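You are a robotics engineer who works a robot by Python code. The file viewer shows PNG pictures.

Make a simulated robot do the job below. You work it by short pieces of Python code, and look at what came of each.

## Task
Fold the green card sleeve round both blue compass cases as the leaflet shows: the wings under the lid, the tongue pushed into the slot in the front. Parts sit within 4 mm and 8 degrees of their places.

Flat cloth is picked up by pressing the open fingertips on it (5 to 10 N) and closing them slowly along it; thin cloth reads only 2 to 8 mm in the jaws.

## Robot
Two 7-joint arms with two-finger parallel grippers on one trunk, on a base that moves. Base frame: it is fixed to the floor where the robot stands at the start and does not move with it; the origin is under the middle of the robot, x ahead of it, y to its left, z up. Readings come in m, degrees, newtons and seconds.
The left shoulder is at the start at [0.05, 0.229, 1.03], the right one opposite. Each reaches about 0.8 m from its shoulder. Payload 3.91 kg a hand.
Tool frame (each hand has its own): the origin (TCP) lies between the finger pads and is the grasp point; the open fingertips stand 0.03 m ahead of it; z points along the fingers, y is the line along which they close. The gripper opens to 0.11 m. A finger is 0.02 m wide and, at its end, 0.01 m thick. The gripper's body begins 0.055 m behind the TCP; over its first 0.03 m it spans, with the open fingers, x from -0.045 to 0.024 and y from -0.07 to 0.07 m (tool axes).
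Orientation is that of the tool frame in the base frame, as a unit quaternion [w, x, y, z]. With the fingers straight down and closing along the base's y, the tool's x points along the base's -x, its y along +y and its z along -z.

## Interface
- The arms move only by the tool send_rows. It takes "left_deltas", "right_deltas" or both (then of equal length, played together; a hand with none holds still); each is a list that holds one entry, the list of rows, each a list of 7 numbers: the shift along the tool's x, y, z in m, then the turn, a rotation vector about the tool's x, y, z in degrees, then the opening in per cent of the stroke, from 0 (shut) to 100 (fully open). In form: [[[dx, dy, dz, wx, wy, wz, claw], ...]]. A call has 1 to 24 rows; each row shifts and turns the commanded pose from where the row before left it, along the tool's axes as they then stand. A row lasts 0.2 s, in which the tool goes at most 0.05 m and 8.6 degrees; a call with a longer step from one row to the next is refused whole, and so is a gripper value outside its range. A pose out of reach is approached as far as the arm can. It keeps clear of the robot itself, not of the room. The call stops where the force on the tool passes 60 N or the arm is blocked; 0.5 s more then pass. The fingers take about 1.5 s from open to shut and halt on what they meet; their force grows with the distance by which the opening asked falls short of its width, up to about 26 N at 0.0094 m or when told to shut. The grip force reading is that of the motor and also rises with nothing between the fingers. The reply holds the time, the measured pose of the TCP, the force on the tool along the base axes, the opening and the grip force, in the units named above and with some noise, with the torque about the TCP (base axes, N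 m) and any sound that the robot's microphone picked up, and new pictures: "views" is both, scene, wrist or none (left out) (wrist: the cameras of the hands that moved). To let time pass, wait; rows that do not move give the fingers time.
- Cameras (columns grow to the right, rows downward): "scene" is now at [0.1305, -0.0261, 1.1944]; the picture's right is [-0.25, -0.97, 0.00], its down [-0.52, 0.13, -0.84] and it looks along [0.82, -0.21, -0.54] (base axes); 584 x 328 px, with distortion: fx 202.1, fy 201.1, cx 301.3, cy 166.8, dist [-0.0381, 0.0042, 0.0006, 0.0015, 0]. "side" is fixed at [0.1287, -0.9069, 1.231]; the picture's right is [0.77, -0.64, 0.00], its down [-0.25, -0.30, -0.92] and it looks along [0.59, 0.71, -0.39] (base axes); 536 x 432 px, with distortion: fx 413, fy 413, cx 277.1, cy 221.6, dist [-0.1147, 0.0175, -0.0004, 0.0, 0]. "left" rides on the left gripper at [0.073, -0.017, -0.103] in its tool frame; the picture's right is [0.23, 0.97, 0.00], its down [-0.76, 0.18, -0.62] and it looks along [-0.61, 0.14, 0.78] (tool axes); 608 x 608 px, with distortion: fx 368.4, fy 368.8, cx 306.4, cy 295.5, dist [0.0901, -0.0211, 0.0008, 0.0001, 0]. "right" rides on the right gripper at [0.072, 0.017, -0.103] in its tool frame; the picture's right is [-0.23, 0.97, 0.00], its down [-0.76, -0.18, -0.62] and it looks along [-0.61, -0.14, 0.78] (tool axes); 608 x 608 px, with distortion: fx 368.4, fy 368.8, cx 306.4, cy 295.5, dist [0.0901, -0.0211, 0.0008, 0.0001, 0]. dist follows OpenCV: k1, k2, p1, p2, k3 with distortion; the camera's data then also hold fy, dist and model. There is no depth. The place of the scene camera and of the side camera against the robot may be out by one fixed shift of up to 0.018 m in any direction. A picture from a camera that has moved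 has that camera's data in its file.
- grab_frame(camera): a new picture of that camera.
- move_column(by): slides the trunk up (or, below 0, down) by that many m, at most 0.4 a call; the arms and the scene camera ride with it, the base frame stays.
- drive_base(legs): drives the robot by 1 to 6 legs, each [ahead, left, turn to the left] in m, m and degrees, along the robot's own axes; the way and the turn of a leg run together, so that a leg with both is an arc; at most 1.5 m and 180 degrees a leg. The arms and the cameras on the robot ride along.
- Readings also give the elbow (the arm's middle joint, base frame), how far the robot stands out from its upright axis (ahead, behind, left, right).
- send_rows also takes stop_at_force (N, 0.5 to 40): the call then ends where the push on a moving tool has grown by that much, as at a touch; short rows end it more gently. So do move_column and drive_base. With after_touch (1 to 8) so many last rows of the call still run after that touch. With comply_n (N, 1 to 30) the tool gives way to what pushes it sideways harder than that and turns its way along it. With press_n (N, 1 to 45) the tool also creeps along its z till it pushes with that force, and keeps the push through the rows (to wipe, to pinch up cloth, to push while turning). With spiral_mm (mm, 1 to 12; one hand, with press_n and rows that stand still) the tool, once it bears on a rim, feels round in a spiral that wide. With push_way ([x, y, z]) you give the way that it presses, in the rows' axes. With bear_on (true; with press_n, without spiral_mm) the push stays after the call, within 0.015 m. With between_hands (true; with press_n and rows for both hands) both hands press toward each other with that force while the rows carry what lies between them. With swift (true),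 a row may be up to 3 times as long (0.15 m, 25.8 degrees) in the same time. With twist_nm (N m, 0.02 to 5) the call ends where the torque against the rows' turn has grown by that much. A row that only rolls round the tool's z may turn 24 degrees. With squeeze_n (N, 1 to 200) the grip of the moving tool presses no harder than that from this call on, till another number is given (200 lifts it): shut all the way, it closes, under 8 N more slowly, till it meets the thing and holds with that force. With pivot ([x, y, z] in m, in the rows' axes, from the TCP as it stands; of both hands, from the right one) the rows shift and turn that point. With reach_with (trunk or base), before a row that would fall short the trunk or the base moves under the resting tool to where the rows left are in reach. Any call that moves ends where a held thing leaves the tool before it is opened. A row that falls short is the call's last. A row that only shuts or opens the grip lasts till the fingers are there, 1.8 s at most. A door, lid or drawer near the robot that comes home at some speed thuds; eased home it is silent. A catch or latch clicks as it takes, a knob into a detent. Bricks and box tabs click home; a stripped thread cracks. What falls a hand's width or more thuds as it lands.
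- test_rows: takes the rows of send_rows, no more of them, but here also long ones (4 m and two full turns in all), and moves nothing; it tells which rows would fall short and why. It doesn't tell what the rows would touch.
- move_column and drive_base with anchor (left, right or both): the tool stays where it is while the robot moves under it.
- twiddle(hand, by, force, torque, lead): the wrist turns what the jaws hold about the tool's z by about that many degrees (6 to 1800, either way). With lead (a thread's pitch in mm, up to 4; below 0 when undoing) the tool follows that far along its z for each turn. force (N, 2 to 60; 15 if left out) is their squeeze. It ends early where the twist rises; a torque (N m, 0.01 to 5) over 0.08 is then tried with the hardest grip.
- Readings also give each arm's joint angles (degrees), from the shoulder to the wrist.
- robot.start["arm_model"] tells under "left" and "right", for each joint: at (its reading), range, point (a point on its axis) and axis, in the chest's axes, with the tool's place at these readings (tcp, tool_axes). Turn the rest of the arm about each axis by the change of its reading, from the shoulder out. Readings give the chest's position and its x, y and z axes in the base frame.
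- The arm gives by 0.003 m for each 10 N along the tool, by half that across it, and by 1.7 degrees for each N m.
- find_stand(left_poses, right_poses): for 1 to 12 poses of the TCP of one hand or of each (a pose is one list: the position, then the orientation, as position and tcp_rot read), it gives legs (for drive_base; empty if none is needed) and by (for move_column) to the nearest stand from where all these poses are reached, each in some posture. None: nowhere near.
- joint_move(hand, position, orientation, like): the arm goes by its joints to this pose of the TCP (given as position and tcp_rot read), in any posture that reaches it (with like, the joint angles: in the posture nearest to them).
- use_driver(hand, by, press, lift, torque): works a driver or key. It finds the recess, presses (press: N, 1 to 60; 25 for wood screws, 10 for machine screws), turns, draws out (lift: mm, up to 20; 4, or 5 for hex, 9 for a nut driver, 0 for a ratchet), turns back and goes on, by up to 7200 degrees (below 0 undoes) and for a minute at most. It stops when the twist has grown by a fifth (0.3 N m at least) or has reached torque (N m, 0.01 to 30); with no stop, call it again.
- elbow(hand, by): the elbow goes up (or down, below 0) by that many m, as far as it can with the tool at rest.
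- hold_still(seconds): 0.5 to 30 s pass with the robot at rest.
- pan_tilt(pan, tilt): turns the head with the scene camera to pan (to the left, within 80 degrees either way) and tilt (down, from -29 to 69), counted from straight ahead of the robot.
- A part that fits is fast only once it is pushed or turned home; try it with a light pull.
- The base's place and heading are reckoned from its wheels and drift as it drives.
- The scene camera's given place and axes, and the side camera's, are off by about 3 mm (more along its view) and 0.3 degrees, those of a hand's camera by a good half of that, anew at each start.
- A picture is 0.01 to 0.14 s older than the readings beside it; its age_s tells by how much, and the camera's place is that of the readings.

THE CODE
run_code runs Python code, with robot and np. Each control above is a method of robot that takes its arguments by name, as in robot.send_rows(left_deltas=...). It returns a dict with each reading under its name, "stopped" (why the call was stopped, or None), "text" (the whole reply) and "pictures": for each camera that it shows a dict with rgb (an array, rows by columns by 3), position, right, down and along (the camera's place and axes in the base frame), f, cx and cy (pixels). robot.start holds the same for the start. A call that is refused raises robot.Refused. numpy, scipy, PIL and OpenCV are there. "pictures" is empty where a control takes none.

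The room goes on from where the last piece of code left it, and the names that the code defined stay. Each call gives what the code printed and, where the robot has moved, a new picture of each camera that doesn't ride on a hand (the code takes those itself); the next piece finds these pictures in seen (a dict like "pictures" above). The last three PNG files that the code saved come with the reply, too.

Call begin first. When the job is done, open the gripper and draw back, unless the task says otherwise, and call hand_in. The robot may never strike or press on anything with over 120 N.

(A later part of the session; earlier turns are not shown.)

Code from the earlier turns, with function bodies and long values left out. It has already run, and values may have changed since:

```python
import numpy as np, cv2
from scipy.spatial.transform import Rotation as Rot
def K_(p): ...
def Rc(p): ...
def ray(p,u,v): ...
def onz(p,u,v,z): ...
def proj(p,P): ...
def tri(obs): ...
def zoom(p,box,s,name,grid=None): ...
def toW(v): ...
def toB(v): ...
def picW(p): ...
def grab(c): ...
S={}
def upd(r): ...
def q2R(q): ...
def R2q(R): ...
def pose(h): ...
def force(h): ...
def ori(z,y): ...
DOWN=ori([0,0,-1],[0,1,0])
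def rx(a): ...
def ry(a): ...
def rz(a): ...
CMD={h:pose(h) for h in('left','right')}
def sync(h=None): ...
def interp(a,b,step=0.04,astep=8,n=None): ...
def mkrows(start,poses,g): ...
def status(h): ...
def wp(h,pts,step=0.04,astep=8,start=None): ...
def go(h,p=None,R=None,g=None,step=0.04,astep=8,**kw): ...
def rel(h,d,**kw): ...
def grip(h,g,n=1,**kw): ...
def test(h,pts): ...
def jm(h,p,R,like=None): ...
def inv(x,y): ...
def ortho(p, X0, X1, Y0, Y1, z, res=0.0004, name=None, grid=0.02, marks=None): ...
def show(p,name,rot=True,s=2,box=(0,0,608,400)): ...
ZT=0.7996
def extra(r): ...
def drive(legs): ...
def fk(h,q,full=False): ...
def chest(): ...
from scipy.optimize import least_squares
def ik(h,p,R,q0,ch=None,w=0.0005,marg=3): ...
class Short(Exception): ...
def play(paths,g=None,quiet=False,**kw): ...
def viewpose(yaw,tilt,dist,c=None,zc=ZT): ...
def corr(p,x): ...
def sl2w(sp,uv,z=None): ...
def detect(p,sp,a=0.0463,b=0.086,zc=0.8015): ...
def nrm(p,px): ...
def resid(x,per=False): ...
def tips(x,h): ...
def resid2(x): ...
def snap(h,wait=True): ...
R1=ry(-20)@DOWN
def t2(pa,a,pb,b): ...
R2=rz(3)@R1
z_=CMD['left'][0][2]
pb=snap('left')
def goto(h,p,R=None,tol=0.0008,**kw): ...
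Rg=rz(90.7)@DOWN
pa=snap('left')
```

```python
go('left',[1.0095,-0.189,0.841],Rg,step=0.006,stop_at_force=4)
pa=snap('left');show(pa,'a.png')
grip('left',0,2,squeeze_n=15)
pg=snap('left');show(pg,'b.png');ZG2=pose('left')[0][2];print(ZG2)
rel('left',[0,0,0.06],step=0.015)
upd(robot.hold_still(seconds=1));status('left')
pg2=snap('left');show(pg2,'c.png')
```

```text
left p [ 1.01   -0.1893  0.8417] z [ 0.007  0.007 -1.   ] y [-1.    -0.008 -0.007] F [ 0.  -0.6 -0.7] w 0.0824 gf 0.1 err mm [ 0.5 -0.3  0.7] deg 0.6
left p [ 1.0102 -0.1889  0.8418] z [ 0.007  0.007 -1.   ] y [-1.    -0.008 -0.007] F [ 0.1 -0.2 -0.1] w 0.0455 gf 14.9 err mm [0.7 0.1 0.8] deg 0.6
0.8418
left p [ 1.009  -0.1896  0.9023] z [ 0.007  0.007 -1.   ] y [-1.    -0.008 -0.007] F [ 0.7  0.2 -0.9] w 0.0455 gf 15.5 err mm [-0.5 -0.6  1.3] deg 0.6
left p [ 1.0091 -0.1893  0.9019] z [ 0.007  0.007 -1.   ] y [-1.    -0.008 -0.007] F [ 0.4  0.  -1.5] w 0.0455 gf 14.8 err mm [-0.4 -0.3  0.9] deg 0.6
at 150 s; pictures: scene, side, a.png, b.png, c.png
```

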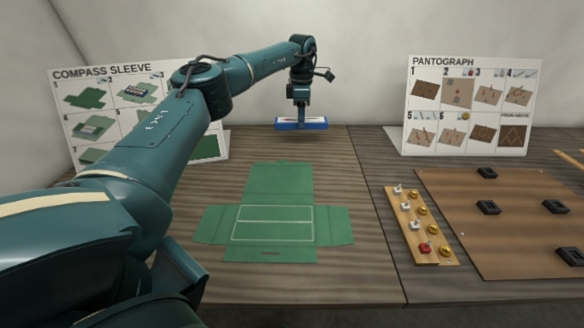

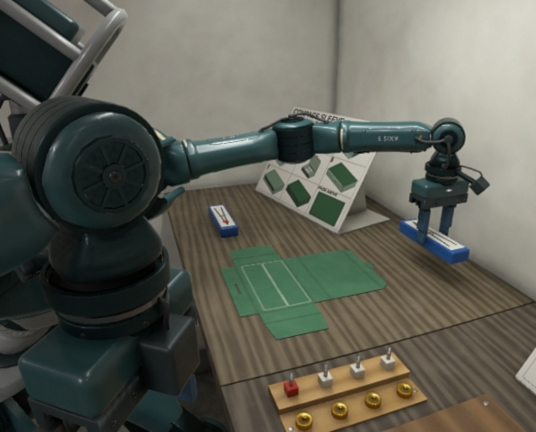

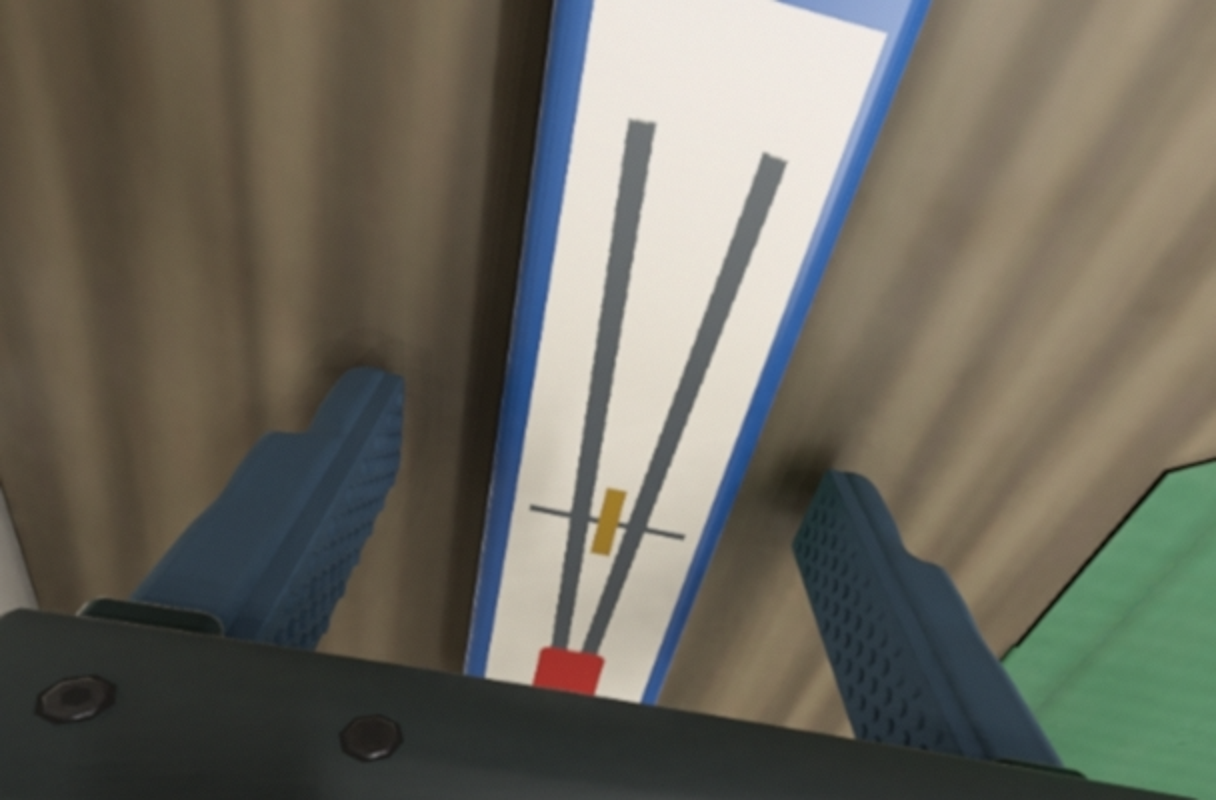

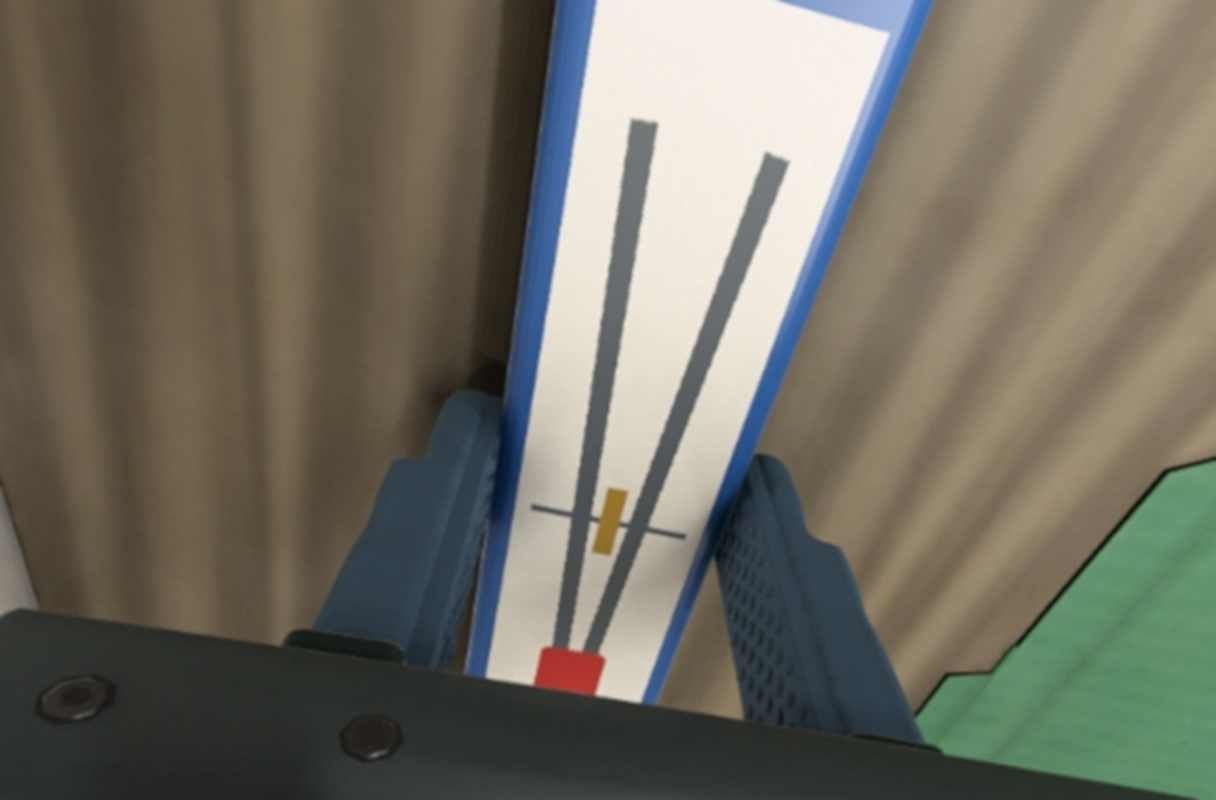

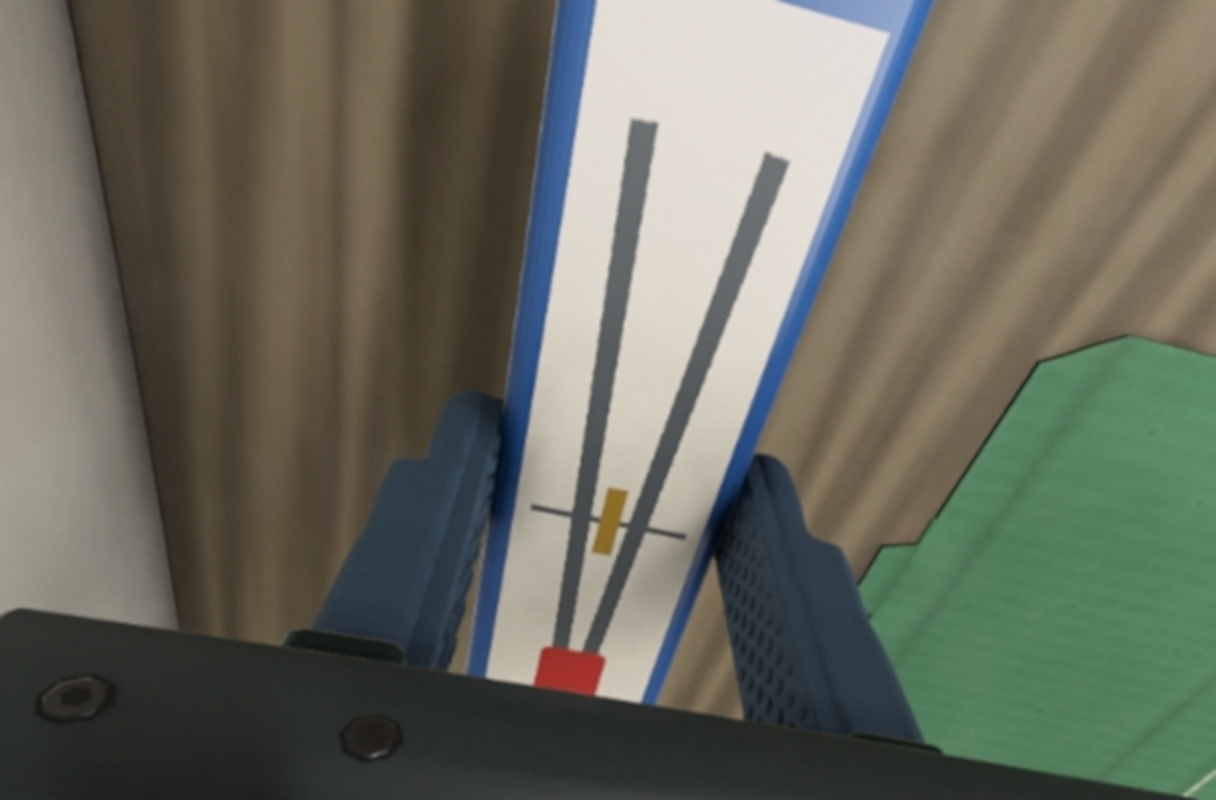

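```python
go('left',[0.76,-0.15,0.95],rz(60)@DOWN,step=0.03)
drive([[0,0,35.7],[-0.06,0.04,0]])
upd(robot.pan_tilt(pan=0,tilt=45))
status('left');status('right')
def fit_sleeve(pics,sp,a=0.0459,b=0.0855,zc=0.803):
    sp=np.array(sp,float)
    for it in range(2):
        D=[detect(p,sp,a,b,zc) for p in pics];Ps=[];AX=[];KK=[]
        for p,d_ in zip(pics,D):
            for ax,k,px in d_: Ps.append(onz(p,*px,zc));AX.append(ax);KK.append(k)
        Ps=np.array(Ps);AX=np.array(AX);KK=np.array(KK)
        def f(x):
            c,s=np.cos(x[2]),np.sin(x[2]);dx,dy=Ps[:,0]-x[0],Ps[:,1]-x[1];uv=np.c_[c*dx+s*dy,-s*dx+c*dy]
            return (uv[np.arange(len(AX)),AX]-KK*np.where(AX==0,a,b))*1000
        s=least_squares(f,sp,loss='soft_l1');sp=s.x
    print('sleeve',sp[:2],round(np.degrees(sp[2]),2),'n',len(AX),(AX==1).sum(),'rms',f(sp).std().round(2));return sp
goto('right',[0.65,-0.125,0.95],DOWN)
pr=snap('right');show(pr,'a.png');SP=fit_sleeve([pr],[0.679,-0.125,-0.015])
go('right',[0.60,-0.42,1.0],DOWN)
```

```text
left p [ 0.7594 -0.1483  0.9491] z [ 0.002  0.004 -1.   ] y [-0.867  0.498  0.001] F [-0.4 -0.6 -0.5] w 0.0455 gf 15.2 err mm [-0.6  1.7 -0.9] deg 0.3
robot W [ 0.2205 -0.1279] 0.3
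left p [0.5988 0.1669 0.9497] z [-0.006  0.009 -1.   ] y [-0.996 -0.094  0.006] F [ 0.6 -0.5 -0.2] w 0.0455 gf 14.9 err mm [-0.2  0.2 -0.2] deg 0.0
right p [ 0.58   -0.3839  0.997 ] z [-0.001  0.008 -1.   ] y [-0.004  1.     0.008] F [-0.7 -0.7 -0.7] w 0.1101 gf 0.0 err mm [-0.2  0.2 -0.2] deg 0.1
right p [ 0.6505 -0.124   0.948 ] z [ 0.    -0.002 -1.   ] y [ 0.006  1.    -0.002] F [-0.6 -0.4  0.6] w 0.1101 gf 0.0 err mm [ 0.5  1.  -2. ] deg 0.4
sleeve [ 0.6772 -0.1265] -1.12 n 64 16 rms 0.45
right p [ 0.5973 -0.4181  0.9988] z [ 0.002  0.002 -1.   ] y [0.004 1.    0.002] F [-0.4  0.3  0.3] w 0.1101 gf 0.1 err mm [-2.7  1.9 -1.2] deg 0.3
at 162 s; pictures: scene, side, a.png
```

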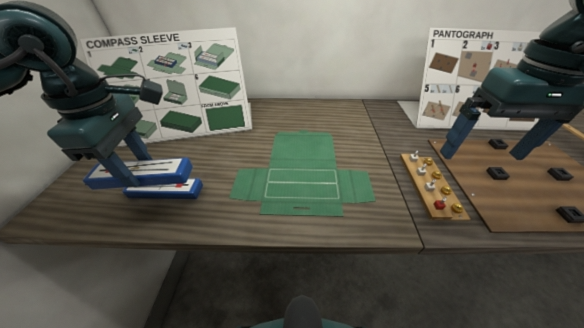

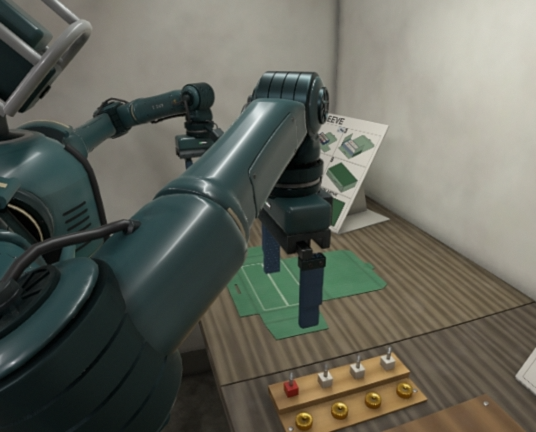

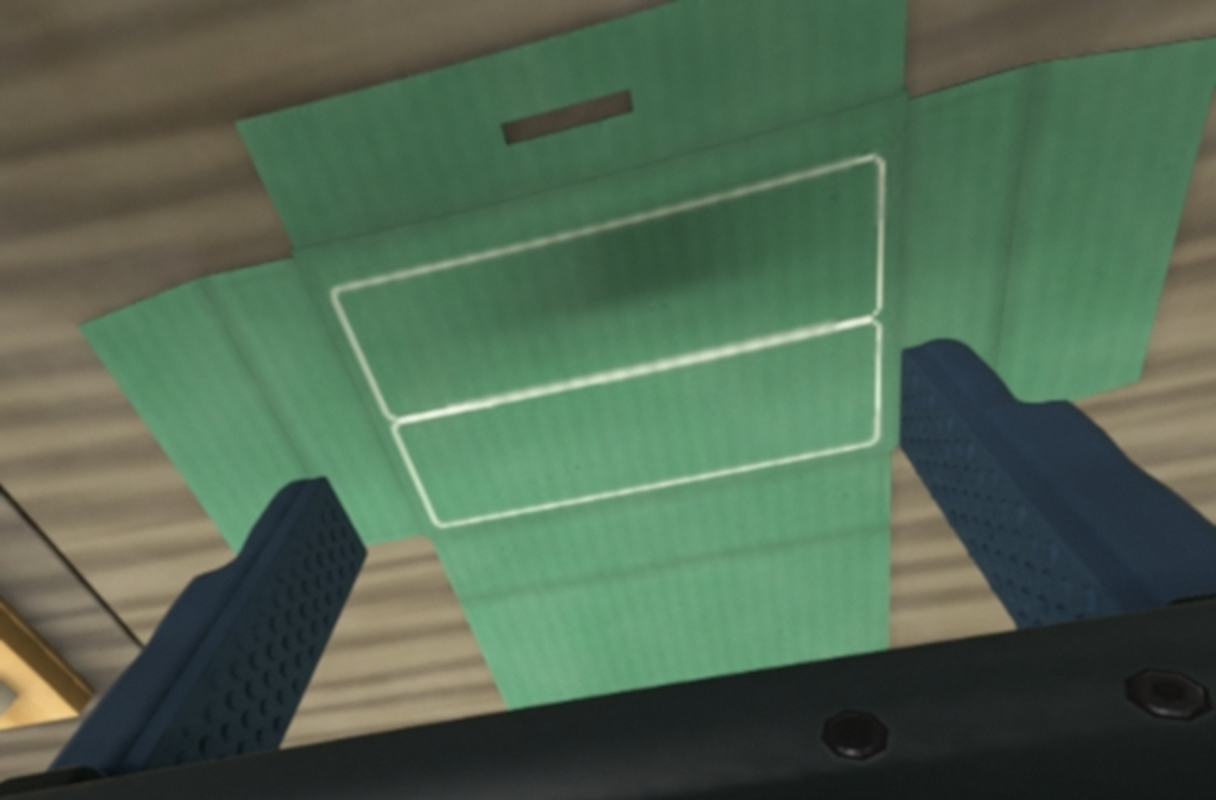

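```python
def intool(p,u,v,zt):
    P,R=p['tcp'];o,d=ray(p,u/2-.25,v/2-.25);o=R.T@(o-P);d=R.T@d;return o+d*(zt-o[2])/d[2]
for zt in(0.011,0.0133,0.016): print(zt,[intool(pg2,u,v,zt)*1000 for u,v in[(610,521),(531,508),(686,538),(889,33)]])
def S2(u,v,z=0): return sl2w(SP,[[u,v,z]])[0]
def RS(): return rz(np.degrees(SP[2]))
Rg=RS()@rz(90)@DOWN
tp=S2(0.023,0,0);tp[2]=0.90
go('left',[0.68,-0.05,0.92],Rg,step=0.03)
goto('left',tp,Rg)
tp[2]=0.849
goto('left',tp,Rg,step=0.01)
pl=snap('left');show(pl,'a.png')
Rv=rz(45)@ry(-25)@DOWN
p,R=viewpose(45,25,0.12,c=[0.66,-0.25])
print(p);goto('right',p,R)
pr=snap('right');show(pr,'b.png')
```

```text
0.011 [array([-1.2453, -0.11  , 11.    ]), array([ -1.7983, -14.7853,  11.    ]), array([-1.7041, 14.6976, 11.    ]), array([74.1556, 16.8819, 11.    ])]
0.0133 [array([-2.7195,  0.2296, 13.3   ]), array([ -3.2836, -14.7403,  13.3   ]), array([-3.1875, 15.3343, 13.3   ]), array([74.1945, 17.5625, 13.3   ])]
0.016 [array([-4.45  ,  0.6282, 16.    ]), array([ -5.0271, -14.6874,  16.    ]), array([-4.9288, 16.0817, 16.    ]), array([74.2403, 18.3614, 16.    ])]
left p [ 0.6796 -0.0492  0.9203] z [ 0.004  0.002 -1.   ] y [-1.     0.012 -0.004] F [-0.1 -0.4 -2. ] w 0.0455 gf 15.5 err mm [-0.4  0.8  0.3] deg 0.5
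left p [ 0.6994 -0.127   0.9006] z [ 0.001 -0.008 -1.   ] y [-1.     0.022 -0.002] F [ 0.   0.8 -0.7] w 0.0455 gf 14.9 err mm [-0.8 -0.1  0.6] deg 0.5
left p [ 0.7004 -0.1282  0.8469] z [ 0.006  0.001 -1.   ] y [-1.     0.01  -0.006] F [-0.2  0.2 -1.5] w 0.0455 gf 15.2 err mm [ 0.2 -1.3 -2.1] deg 0.6
[ 0.6241 -0.2859  0.9084]
right p [ 0.6245 -0.2862  0.9092] z [ 0.305  0.299 -0.904] y [-0.708  0.706 -0.005] F [-0.2 -0.2  0.6] w 0.1101 gf 0.1 err mm [ 0.3 -0.4  0.8] deg 0.4
at 173 s; pictures: scene, side, a.png, b.png
```

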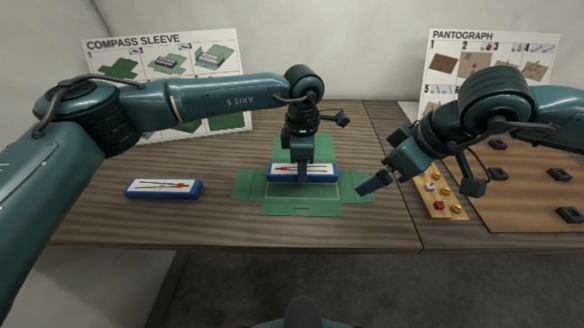

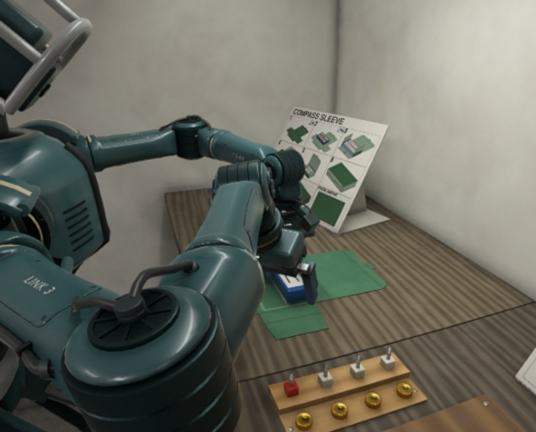

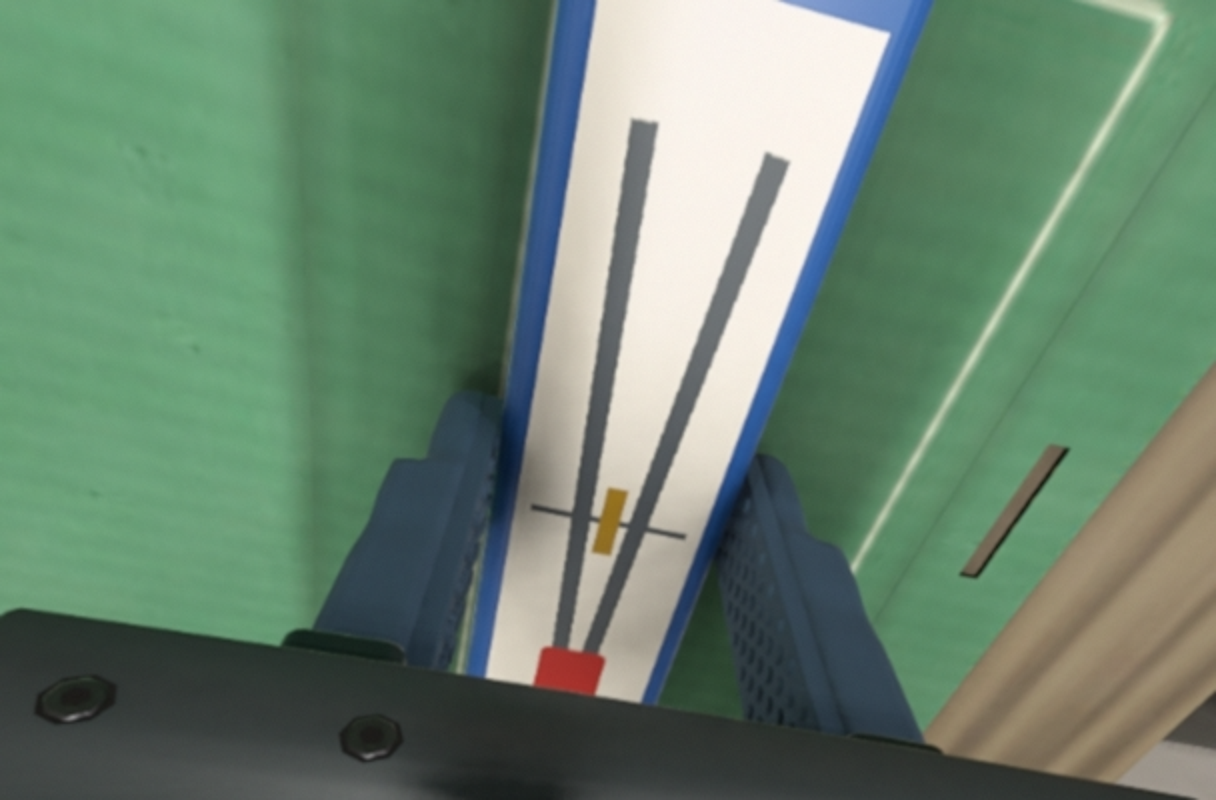

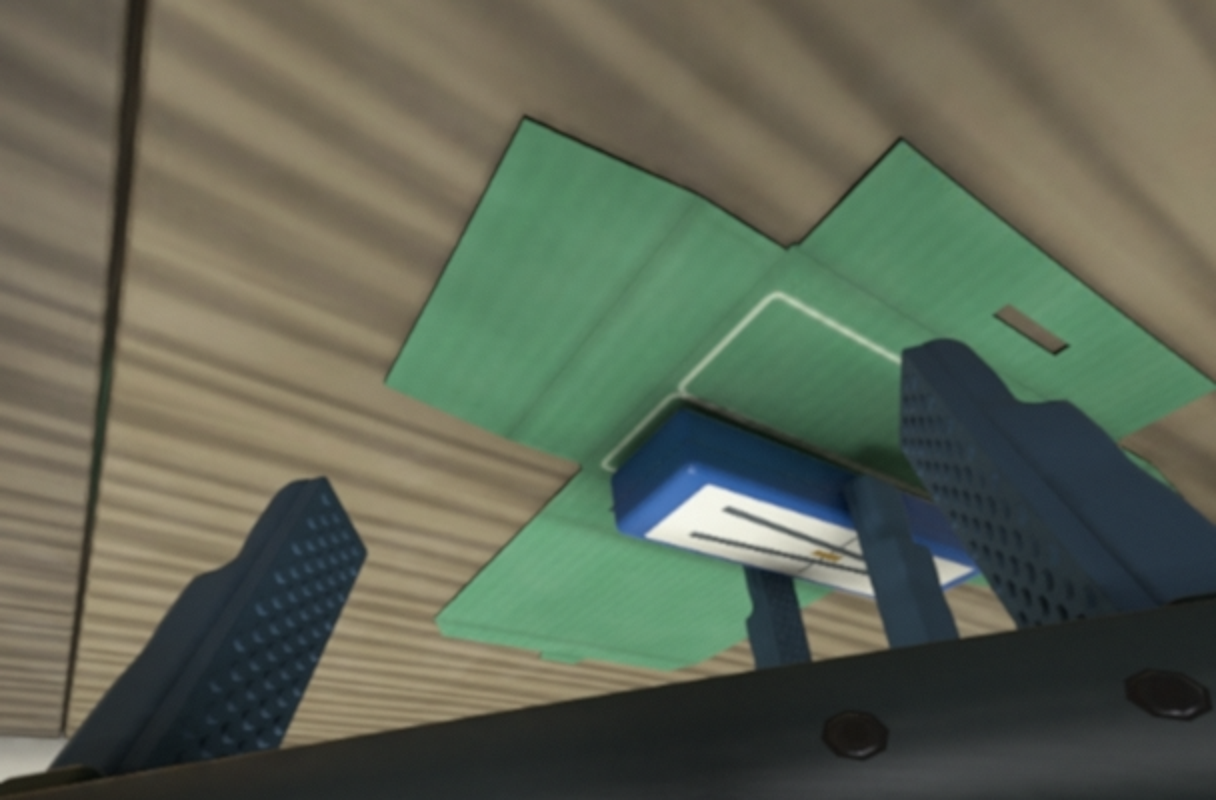

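```python
spl=fit_sleeve([pl],SP);spr=fit_sleeve([pr],SP)
def w2s(P,sp=None):
    sp=SP if sp is None else sp;P=np.array(P,float);c,s=np.cos(sp[2]),np.sin(sp[2]);dx,dy=P[...,0]-sp[0],P[...,1]-sp[1]
    return np.stack([c*dx+s*dy,-s*dx+c*dy,P[...,2]-ZT],-1)
print(w2s(pl['tcp'][0],spl),w2s(onz(pl,1165/2,17/2,0.803)),w2s(onz(pl,1058/2,447/2,0.803)),w2s(onz(pl,970/2,576/2,0.803)))
X,e=tri([(pl,889/2-.25,33/2-.25),(pr,707/2-.25,484/2-.25)]);print(X,e,w2s(X,spr))
X,e=tri([(pl,610/2-.25,521/2-.25),(pr,826/2-.25,556/2-.25)]);print(X,e,w2s(X,spr))
```

```text
sleeve [ 0.6825 -0.0182] -1.04 n 7 0 rms 0.01
sleeve [ 0.6792 -0.1262] -1.25 n 12 7 rms 0.09
[ 0.0203 -0.1096  0.0471] [-0.0419 -0.0856  0.0034] [-0.0709 -0.0188  0.0034] [-0.0716  0.0172  0.0034]
[ 0.6824 -0.2008  0.8348] [0.0006, 0.0006] [ 0.0049 -0.0744  0.0352]
[ 0.7005 -0.1236  0.8342] [0.001, 0.001] [0.0213 0.0031 0.0346]
at 173 s; pictures: none, as the robot has not moved
```

```python
SP=np.array([0.680,-0.1267,np.radians(-1.1)])
rel('left',[0.0025,0.0008,0.002])
rel('left',[0,0,-0.014],step=0.001,stop_at_force=3)
grip('left',58,2)
rel('left',[0,0,0.07],step=0.015)
grip('left',100)
pl=snap('left');show(pl,'a.png')
pr=snap('right');show(pr,'b.png')
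```

```text
left p [ 0.7034 -0.127   0.8509] z [ 0.003 -0.002 -1.   ] y [-1.     0.01  -0.003] F [ 0.2 -0.5 -1. ] w 0.0455 gf 15.5 err mm [ 0.7 -0.9 -0.1] deg 0.6
   >> stopped in row 9 (left hand): the force on the tool changed by as much as was asked; the commanded pose now lies on the row's line, as far along as the tool got
left p [ 0.7033 -0.126   0.844 ] z [ 0.006  0.001 -1.   ] y [-1.     0.01  -0.006] F [ 0.7 -0.2  0.2] w 0.0455 gf 15.2 err mm [0.6 0.2 0. ] deg 0.6
left p [ 0.7033 -0.1261  0.8441] z [ 0.006  0.001 -1.   ] y [-1.     0.01  -0.006] F [-0.5  0.   0.2] w 0.0633 gf 0.0 err mm [0.6 0.1 0.1] deg 0.6
left p [ 0.7025 -0.1264  0.9143] z [ 0.006  0.001 -1.   ] y [-1.     0.01  -0.006] F [ 0.  -0.3 -0.3] w 0.0633 gf 0.0 err mm [-0.1 -0.2  0.3] deg 0.6
left p [ 0.7024 -0.1265  0.9145] z [ 0.004  0.002 -1.   ] y [-1.     0.016 -0.004] F [0.  0.9 0.4] w 0.1092 gf 0.1 err mm [-0.3 -0.4  0.5] deg 0.3
at 180 s; pictures: scene, side, a.png, b.png
```

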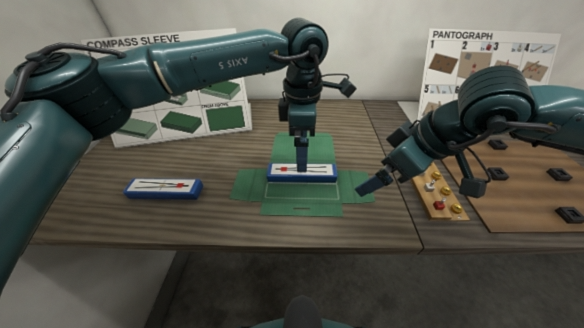

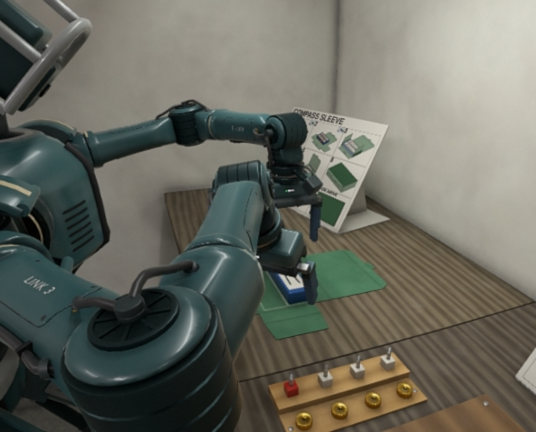

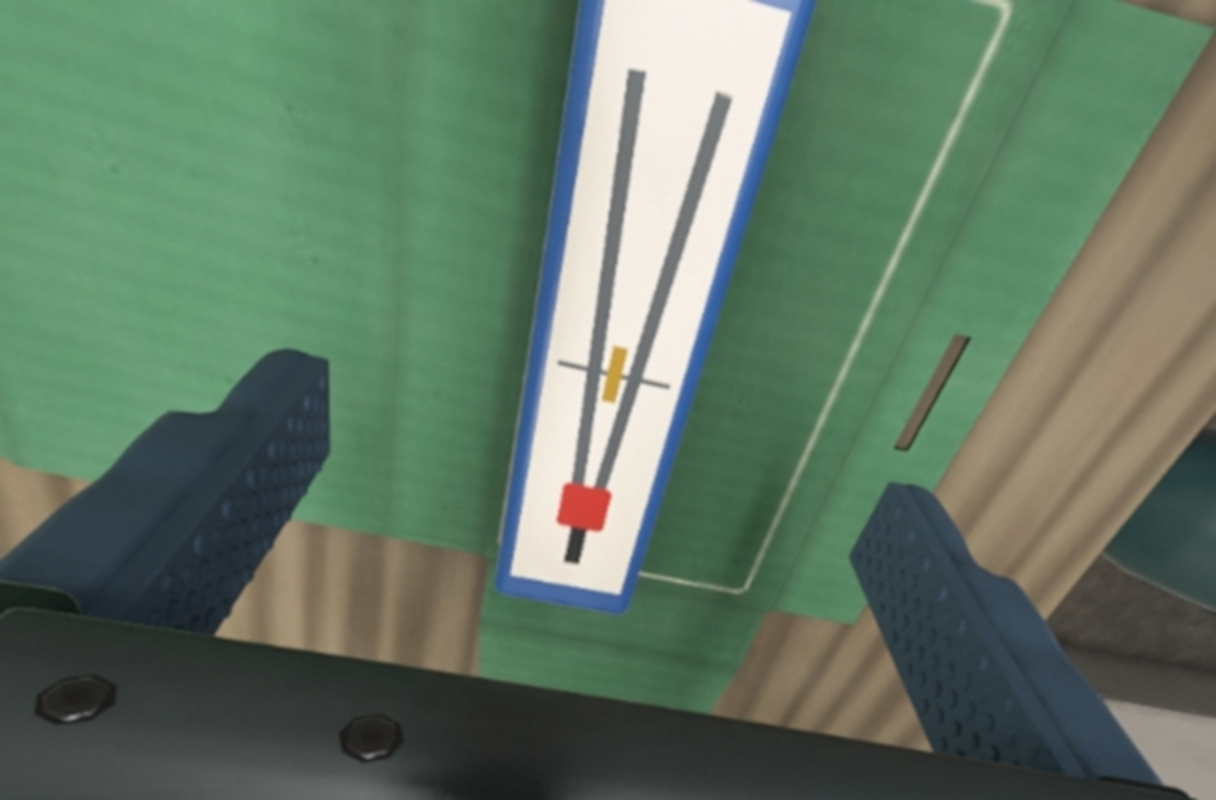

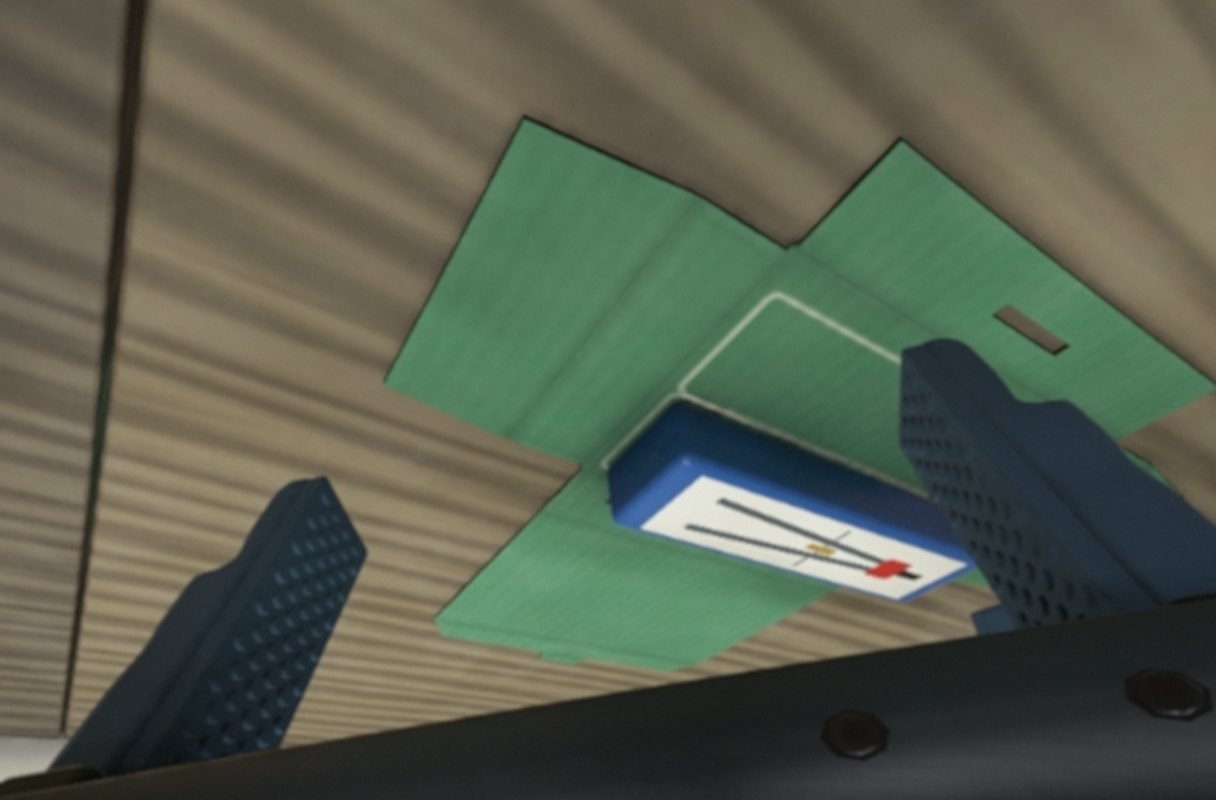

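```python
go('left',[0.63,0.05,0.94],Rg)
goto('left',[0.63,0.205,0.92],Rg,g=80)
pa=snap('left');show(pa,'a.png')
ZC=ZT+0.0295
ortho(pa,0.55,0.72,0.08,0.34,ZC,res=0.00025,name='c.png',grid=0.01)
print(S['left_joint angles'],toW(S['left_elbow']))
```

```text
left p [0.6293 0.0479 0.9393] z [ 0.009 -0.001 -1.   ] y [-1.     0.019 -0.009] F [ 0.4 -0.2 -1.1] w 0.1092 gf 0.0 err mm [-0.7 -2.1 -0.7] deg 0.5
left p [0.6291 0.2056 0.9198] z [ 0.002 -0.001 -1.   ] y [-1.     0.012 -0.002] F [ 0.5  0.3 -0.4] w 0.0879 gf 0.0 err mm [-0.9  0.6 -0.2] deg 0.4
[98.8, 69.2, -86.0, 110.0, -82.8, 100.3, -49.6] [0.3952 0.3853 1.0531]
at 185 s; pictures: scene, side, a.png, c.png
```

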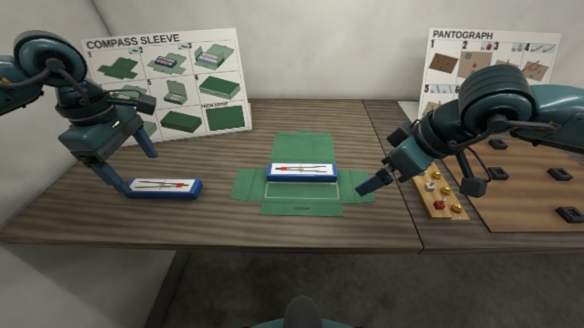

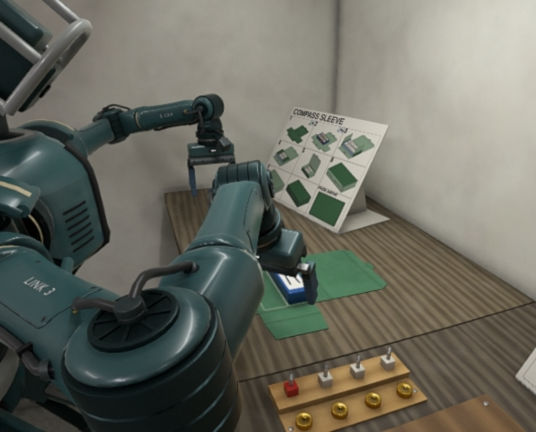

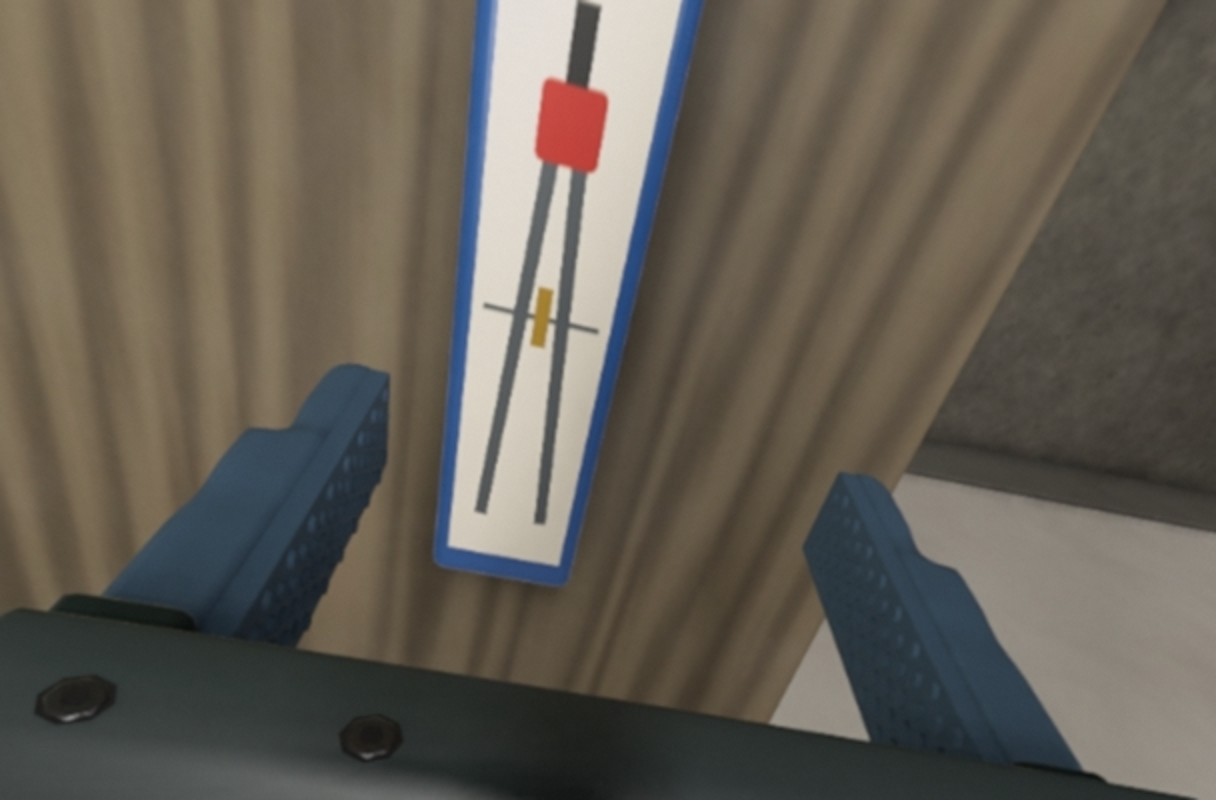

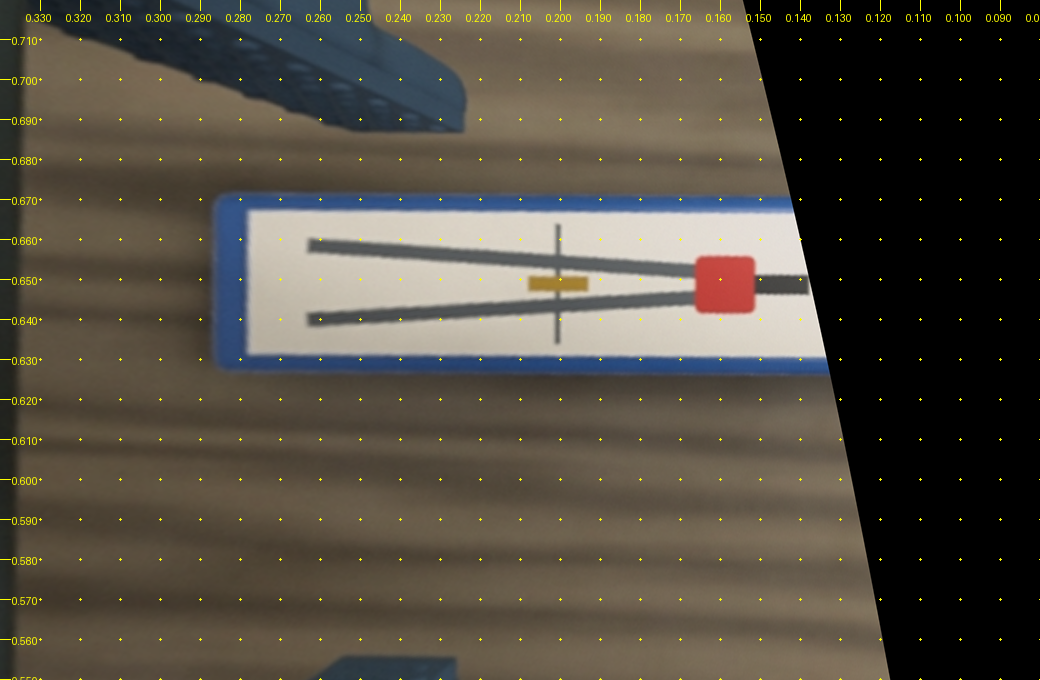

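```python
R3=rz(89.7)@DOWN
goto('left',[0.649,0.2035,0.875],R3)
pa=snap('left');show(pa,'a.png')
r=go('left',[0.649,0.2035,0.8425],R3,step=0.005,stop_at_force=4)
assert not r['stopped']
grip('left',0,2)
pg=snap('left');show(pg,'b.png')
assert 0.043<S['left_grip_width']<0.048
rel('left',[0,0,0.07],step=0.015)
play({'left':wp('left',[([0.65,0.15,0.93],rz(180)@DOWN),([0.65,0.08,0.93],RS()@rz(270)@DOWN)],astep=7)})
print(S['left_joint angles'])
pg2=snap('left');show(pg2,'c.png')
```

```text
left p [0.6501 0.2022 0.8757] z [-0.001 -0.004 -1.   ] y [-1.     0.006  0.001] F [ 0.  -0.3 -0.1] w 0.0879 gf 0.1 err mm [ 1.1 -1.3  0.7] deg 0.3
left p [0.65   0.2012 0.8415] z [-0.001 -0.004 -1.   ] y [-1.     0.006  0.001] F [0.6 1.1 0.2] w 0.0879 gf 0.0 err mm [ 1.  -2.3 -1. ] deg 0.3
left p [0.65   0.2012 0.8415] z [-0.001 -0.002 -1.   ] y [-1.     0.008  0.001] F [ 0.1 -0.5  0. ] w 0.0455 gf 14.9 err mm [ 1.  -2.3 -1. ] deg 0.2
left p [0.6499 0.2029 0.9128] z [ 0.  0. -1.] y [-1.     0.008  0.   ] F [ 0.3  0.2 -1. ] w 0.0455 gf 16.1 err mm [ 0.9 -0.6  0.3] deg 0.1
left p [0.6508 0.0791 0.9293] z [-0.003  0.002 -1.   ] y [ 1.    -0.015 -0.003] F [ 0.1 -0.3 -1.4] w 0.0455 gf 15.3 err mm [ 0.8 -0.9 -0.7] deg 0.3
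[107.7, 48.8, -95.4, 107.5, -76.5, 94.3, 147.5]
at 200 s; pictures: scene, side, a.png, b.png, c.png
```

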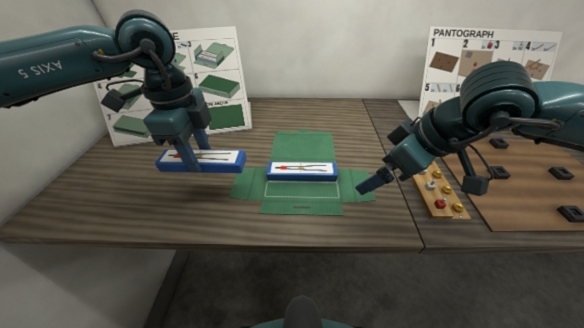

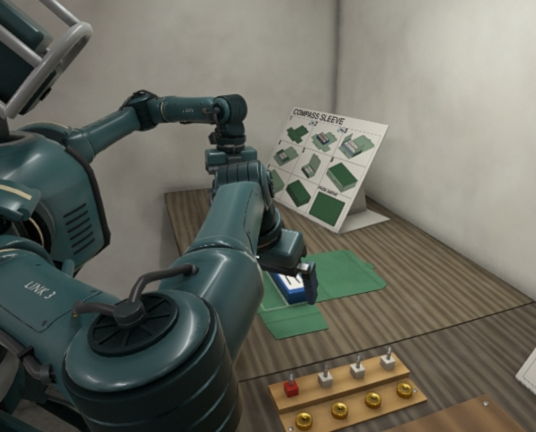

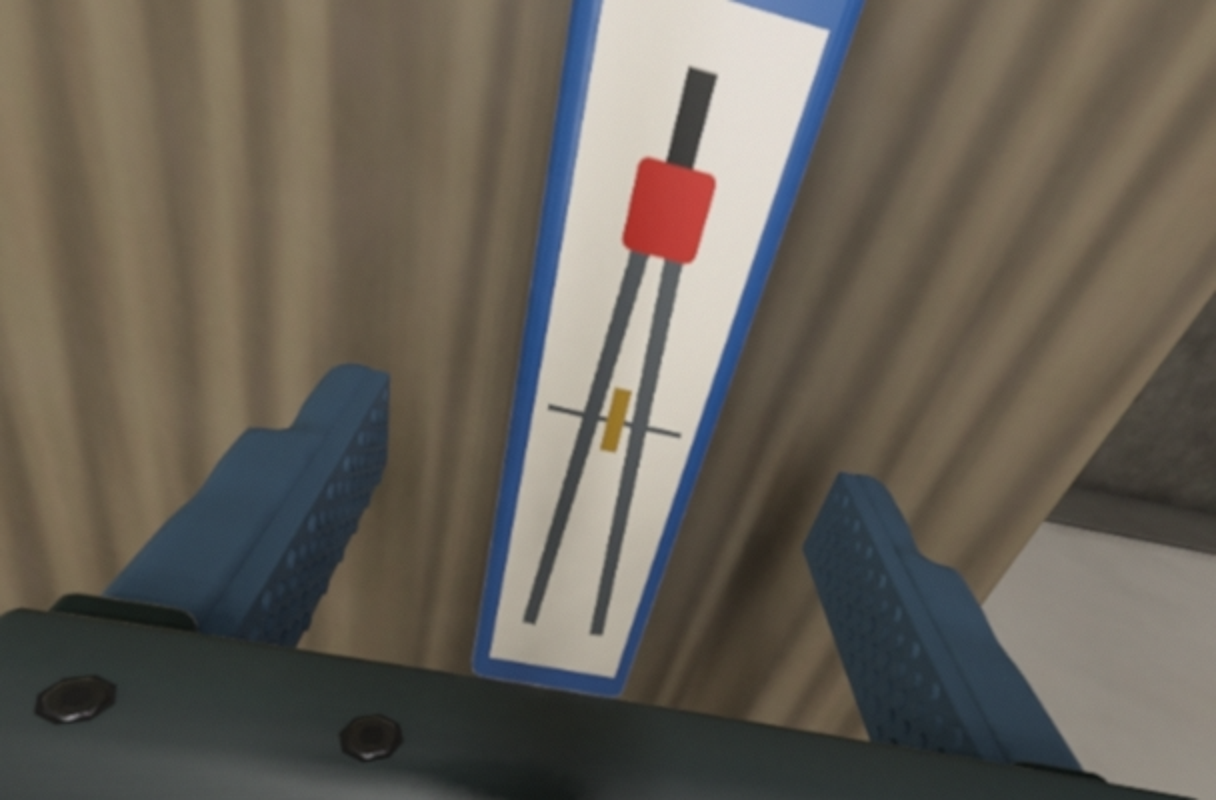

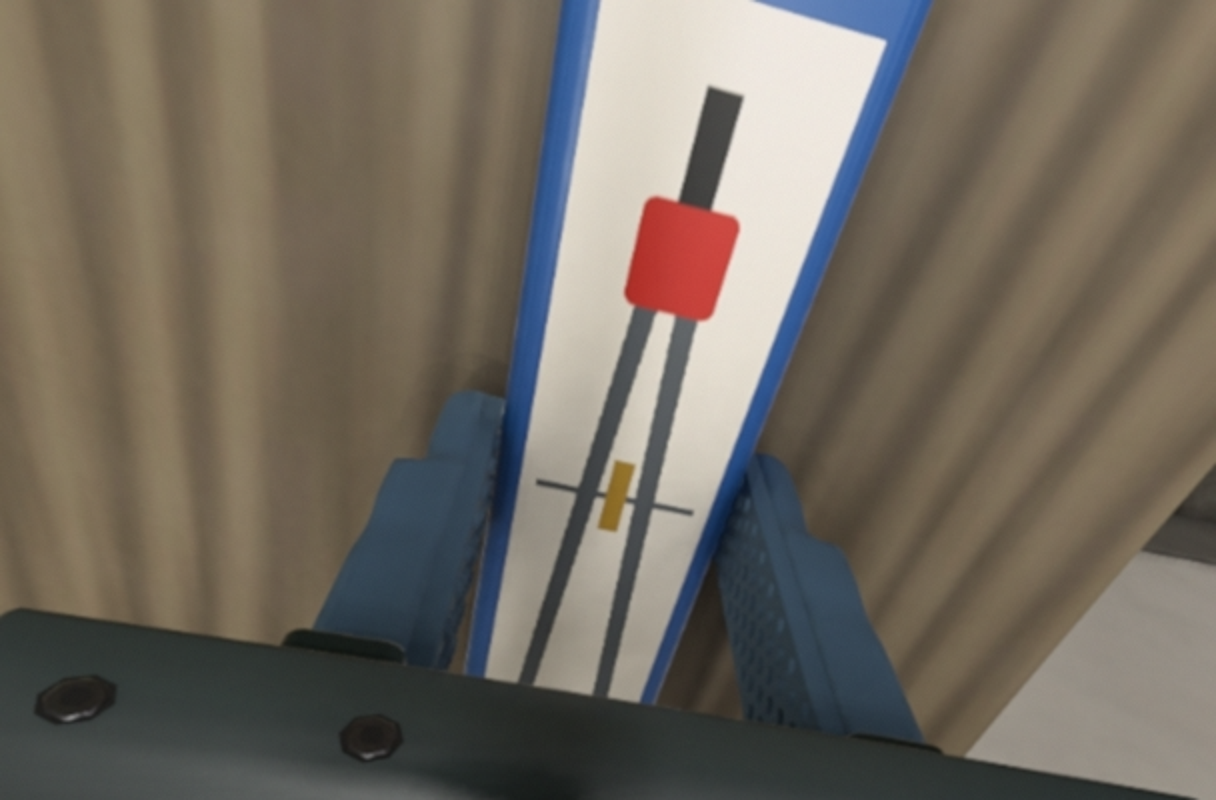

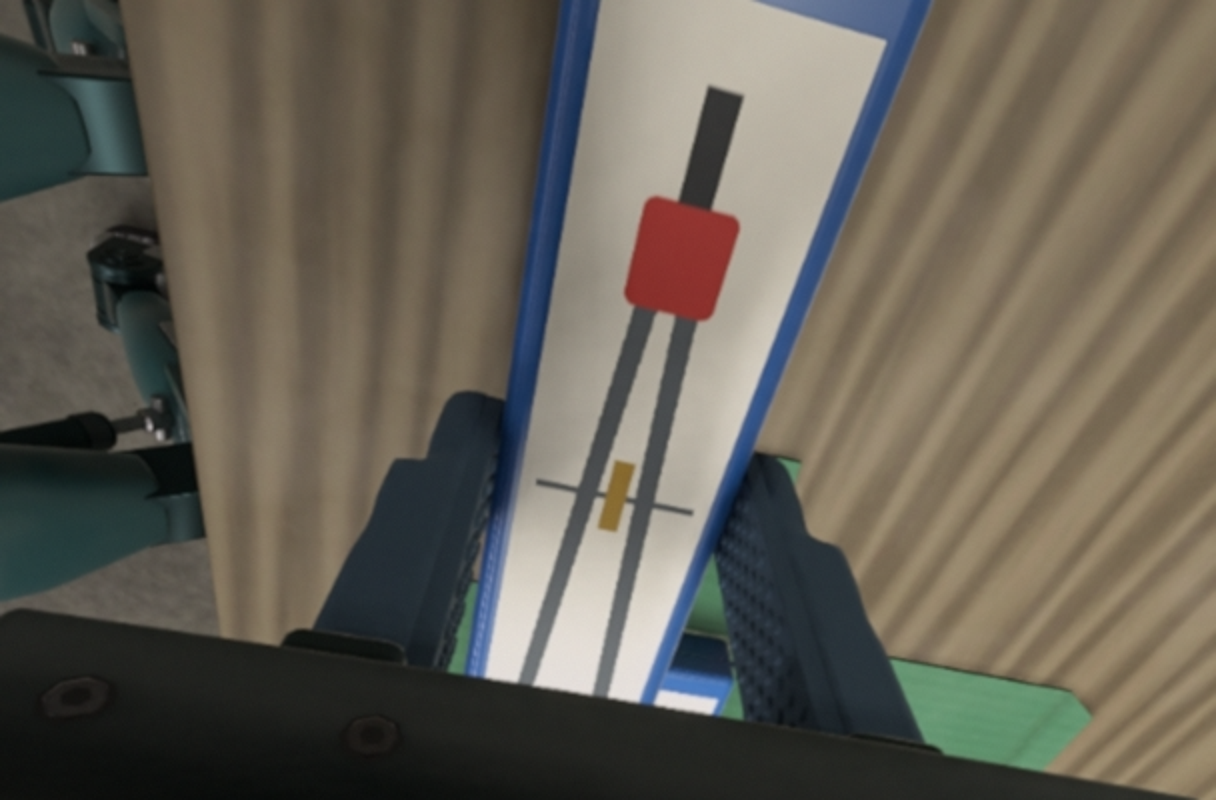

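```python
R4=RS()@rz(270)@DOWN
tp=S2(-0.039,0.0,0);tp[2]=0.90
goto('left',tp,R4,step=0.03)
tp[2]=0.85
go('left',tp,R4,step=0.005,stop_at_force=3)
pl=snap('left');show(pl,'a.png')
pr=snap('right');show(pr,'b.png')
```

```text
left p [ 0.6426 -0.1245  0.9005] z [-0.003 -0.008 -1.   ] y [ 1.    -0.026 -0.003] F [-1.2 -0.5 -0.5] w 0.0455 gf 15.2 err mm [1.6 1.4 0.5] deg 0.6
left p [ 0.6424 -0.1247  0.85  ] z [-0.005 -0.007 -1.   ] y [ 1.    -0.026 -0.004] F [-0.8 -0.3 -0.6] w 0.0455 gf 15.1 err mm [1.4 1.2 0. ] deg 0.6
at 206 s; pictures: scene, side, a.png, b.png
```

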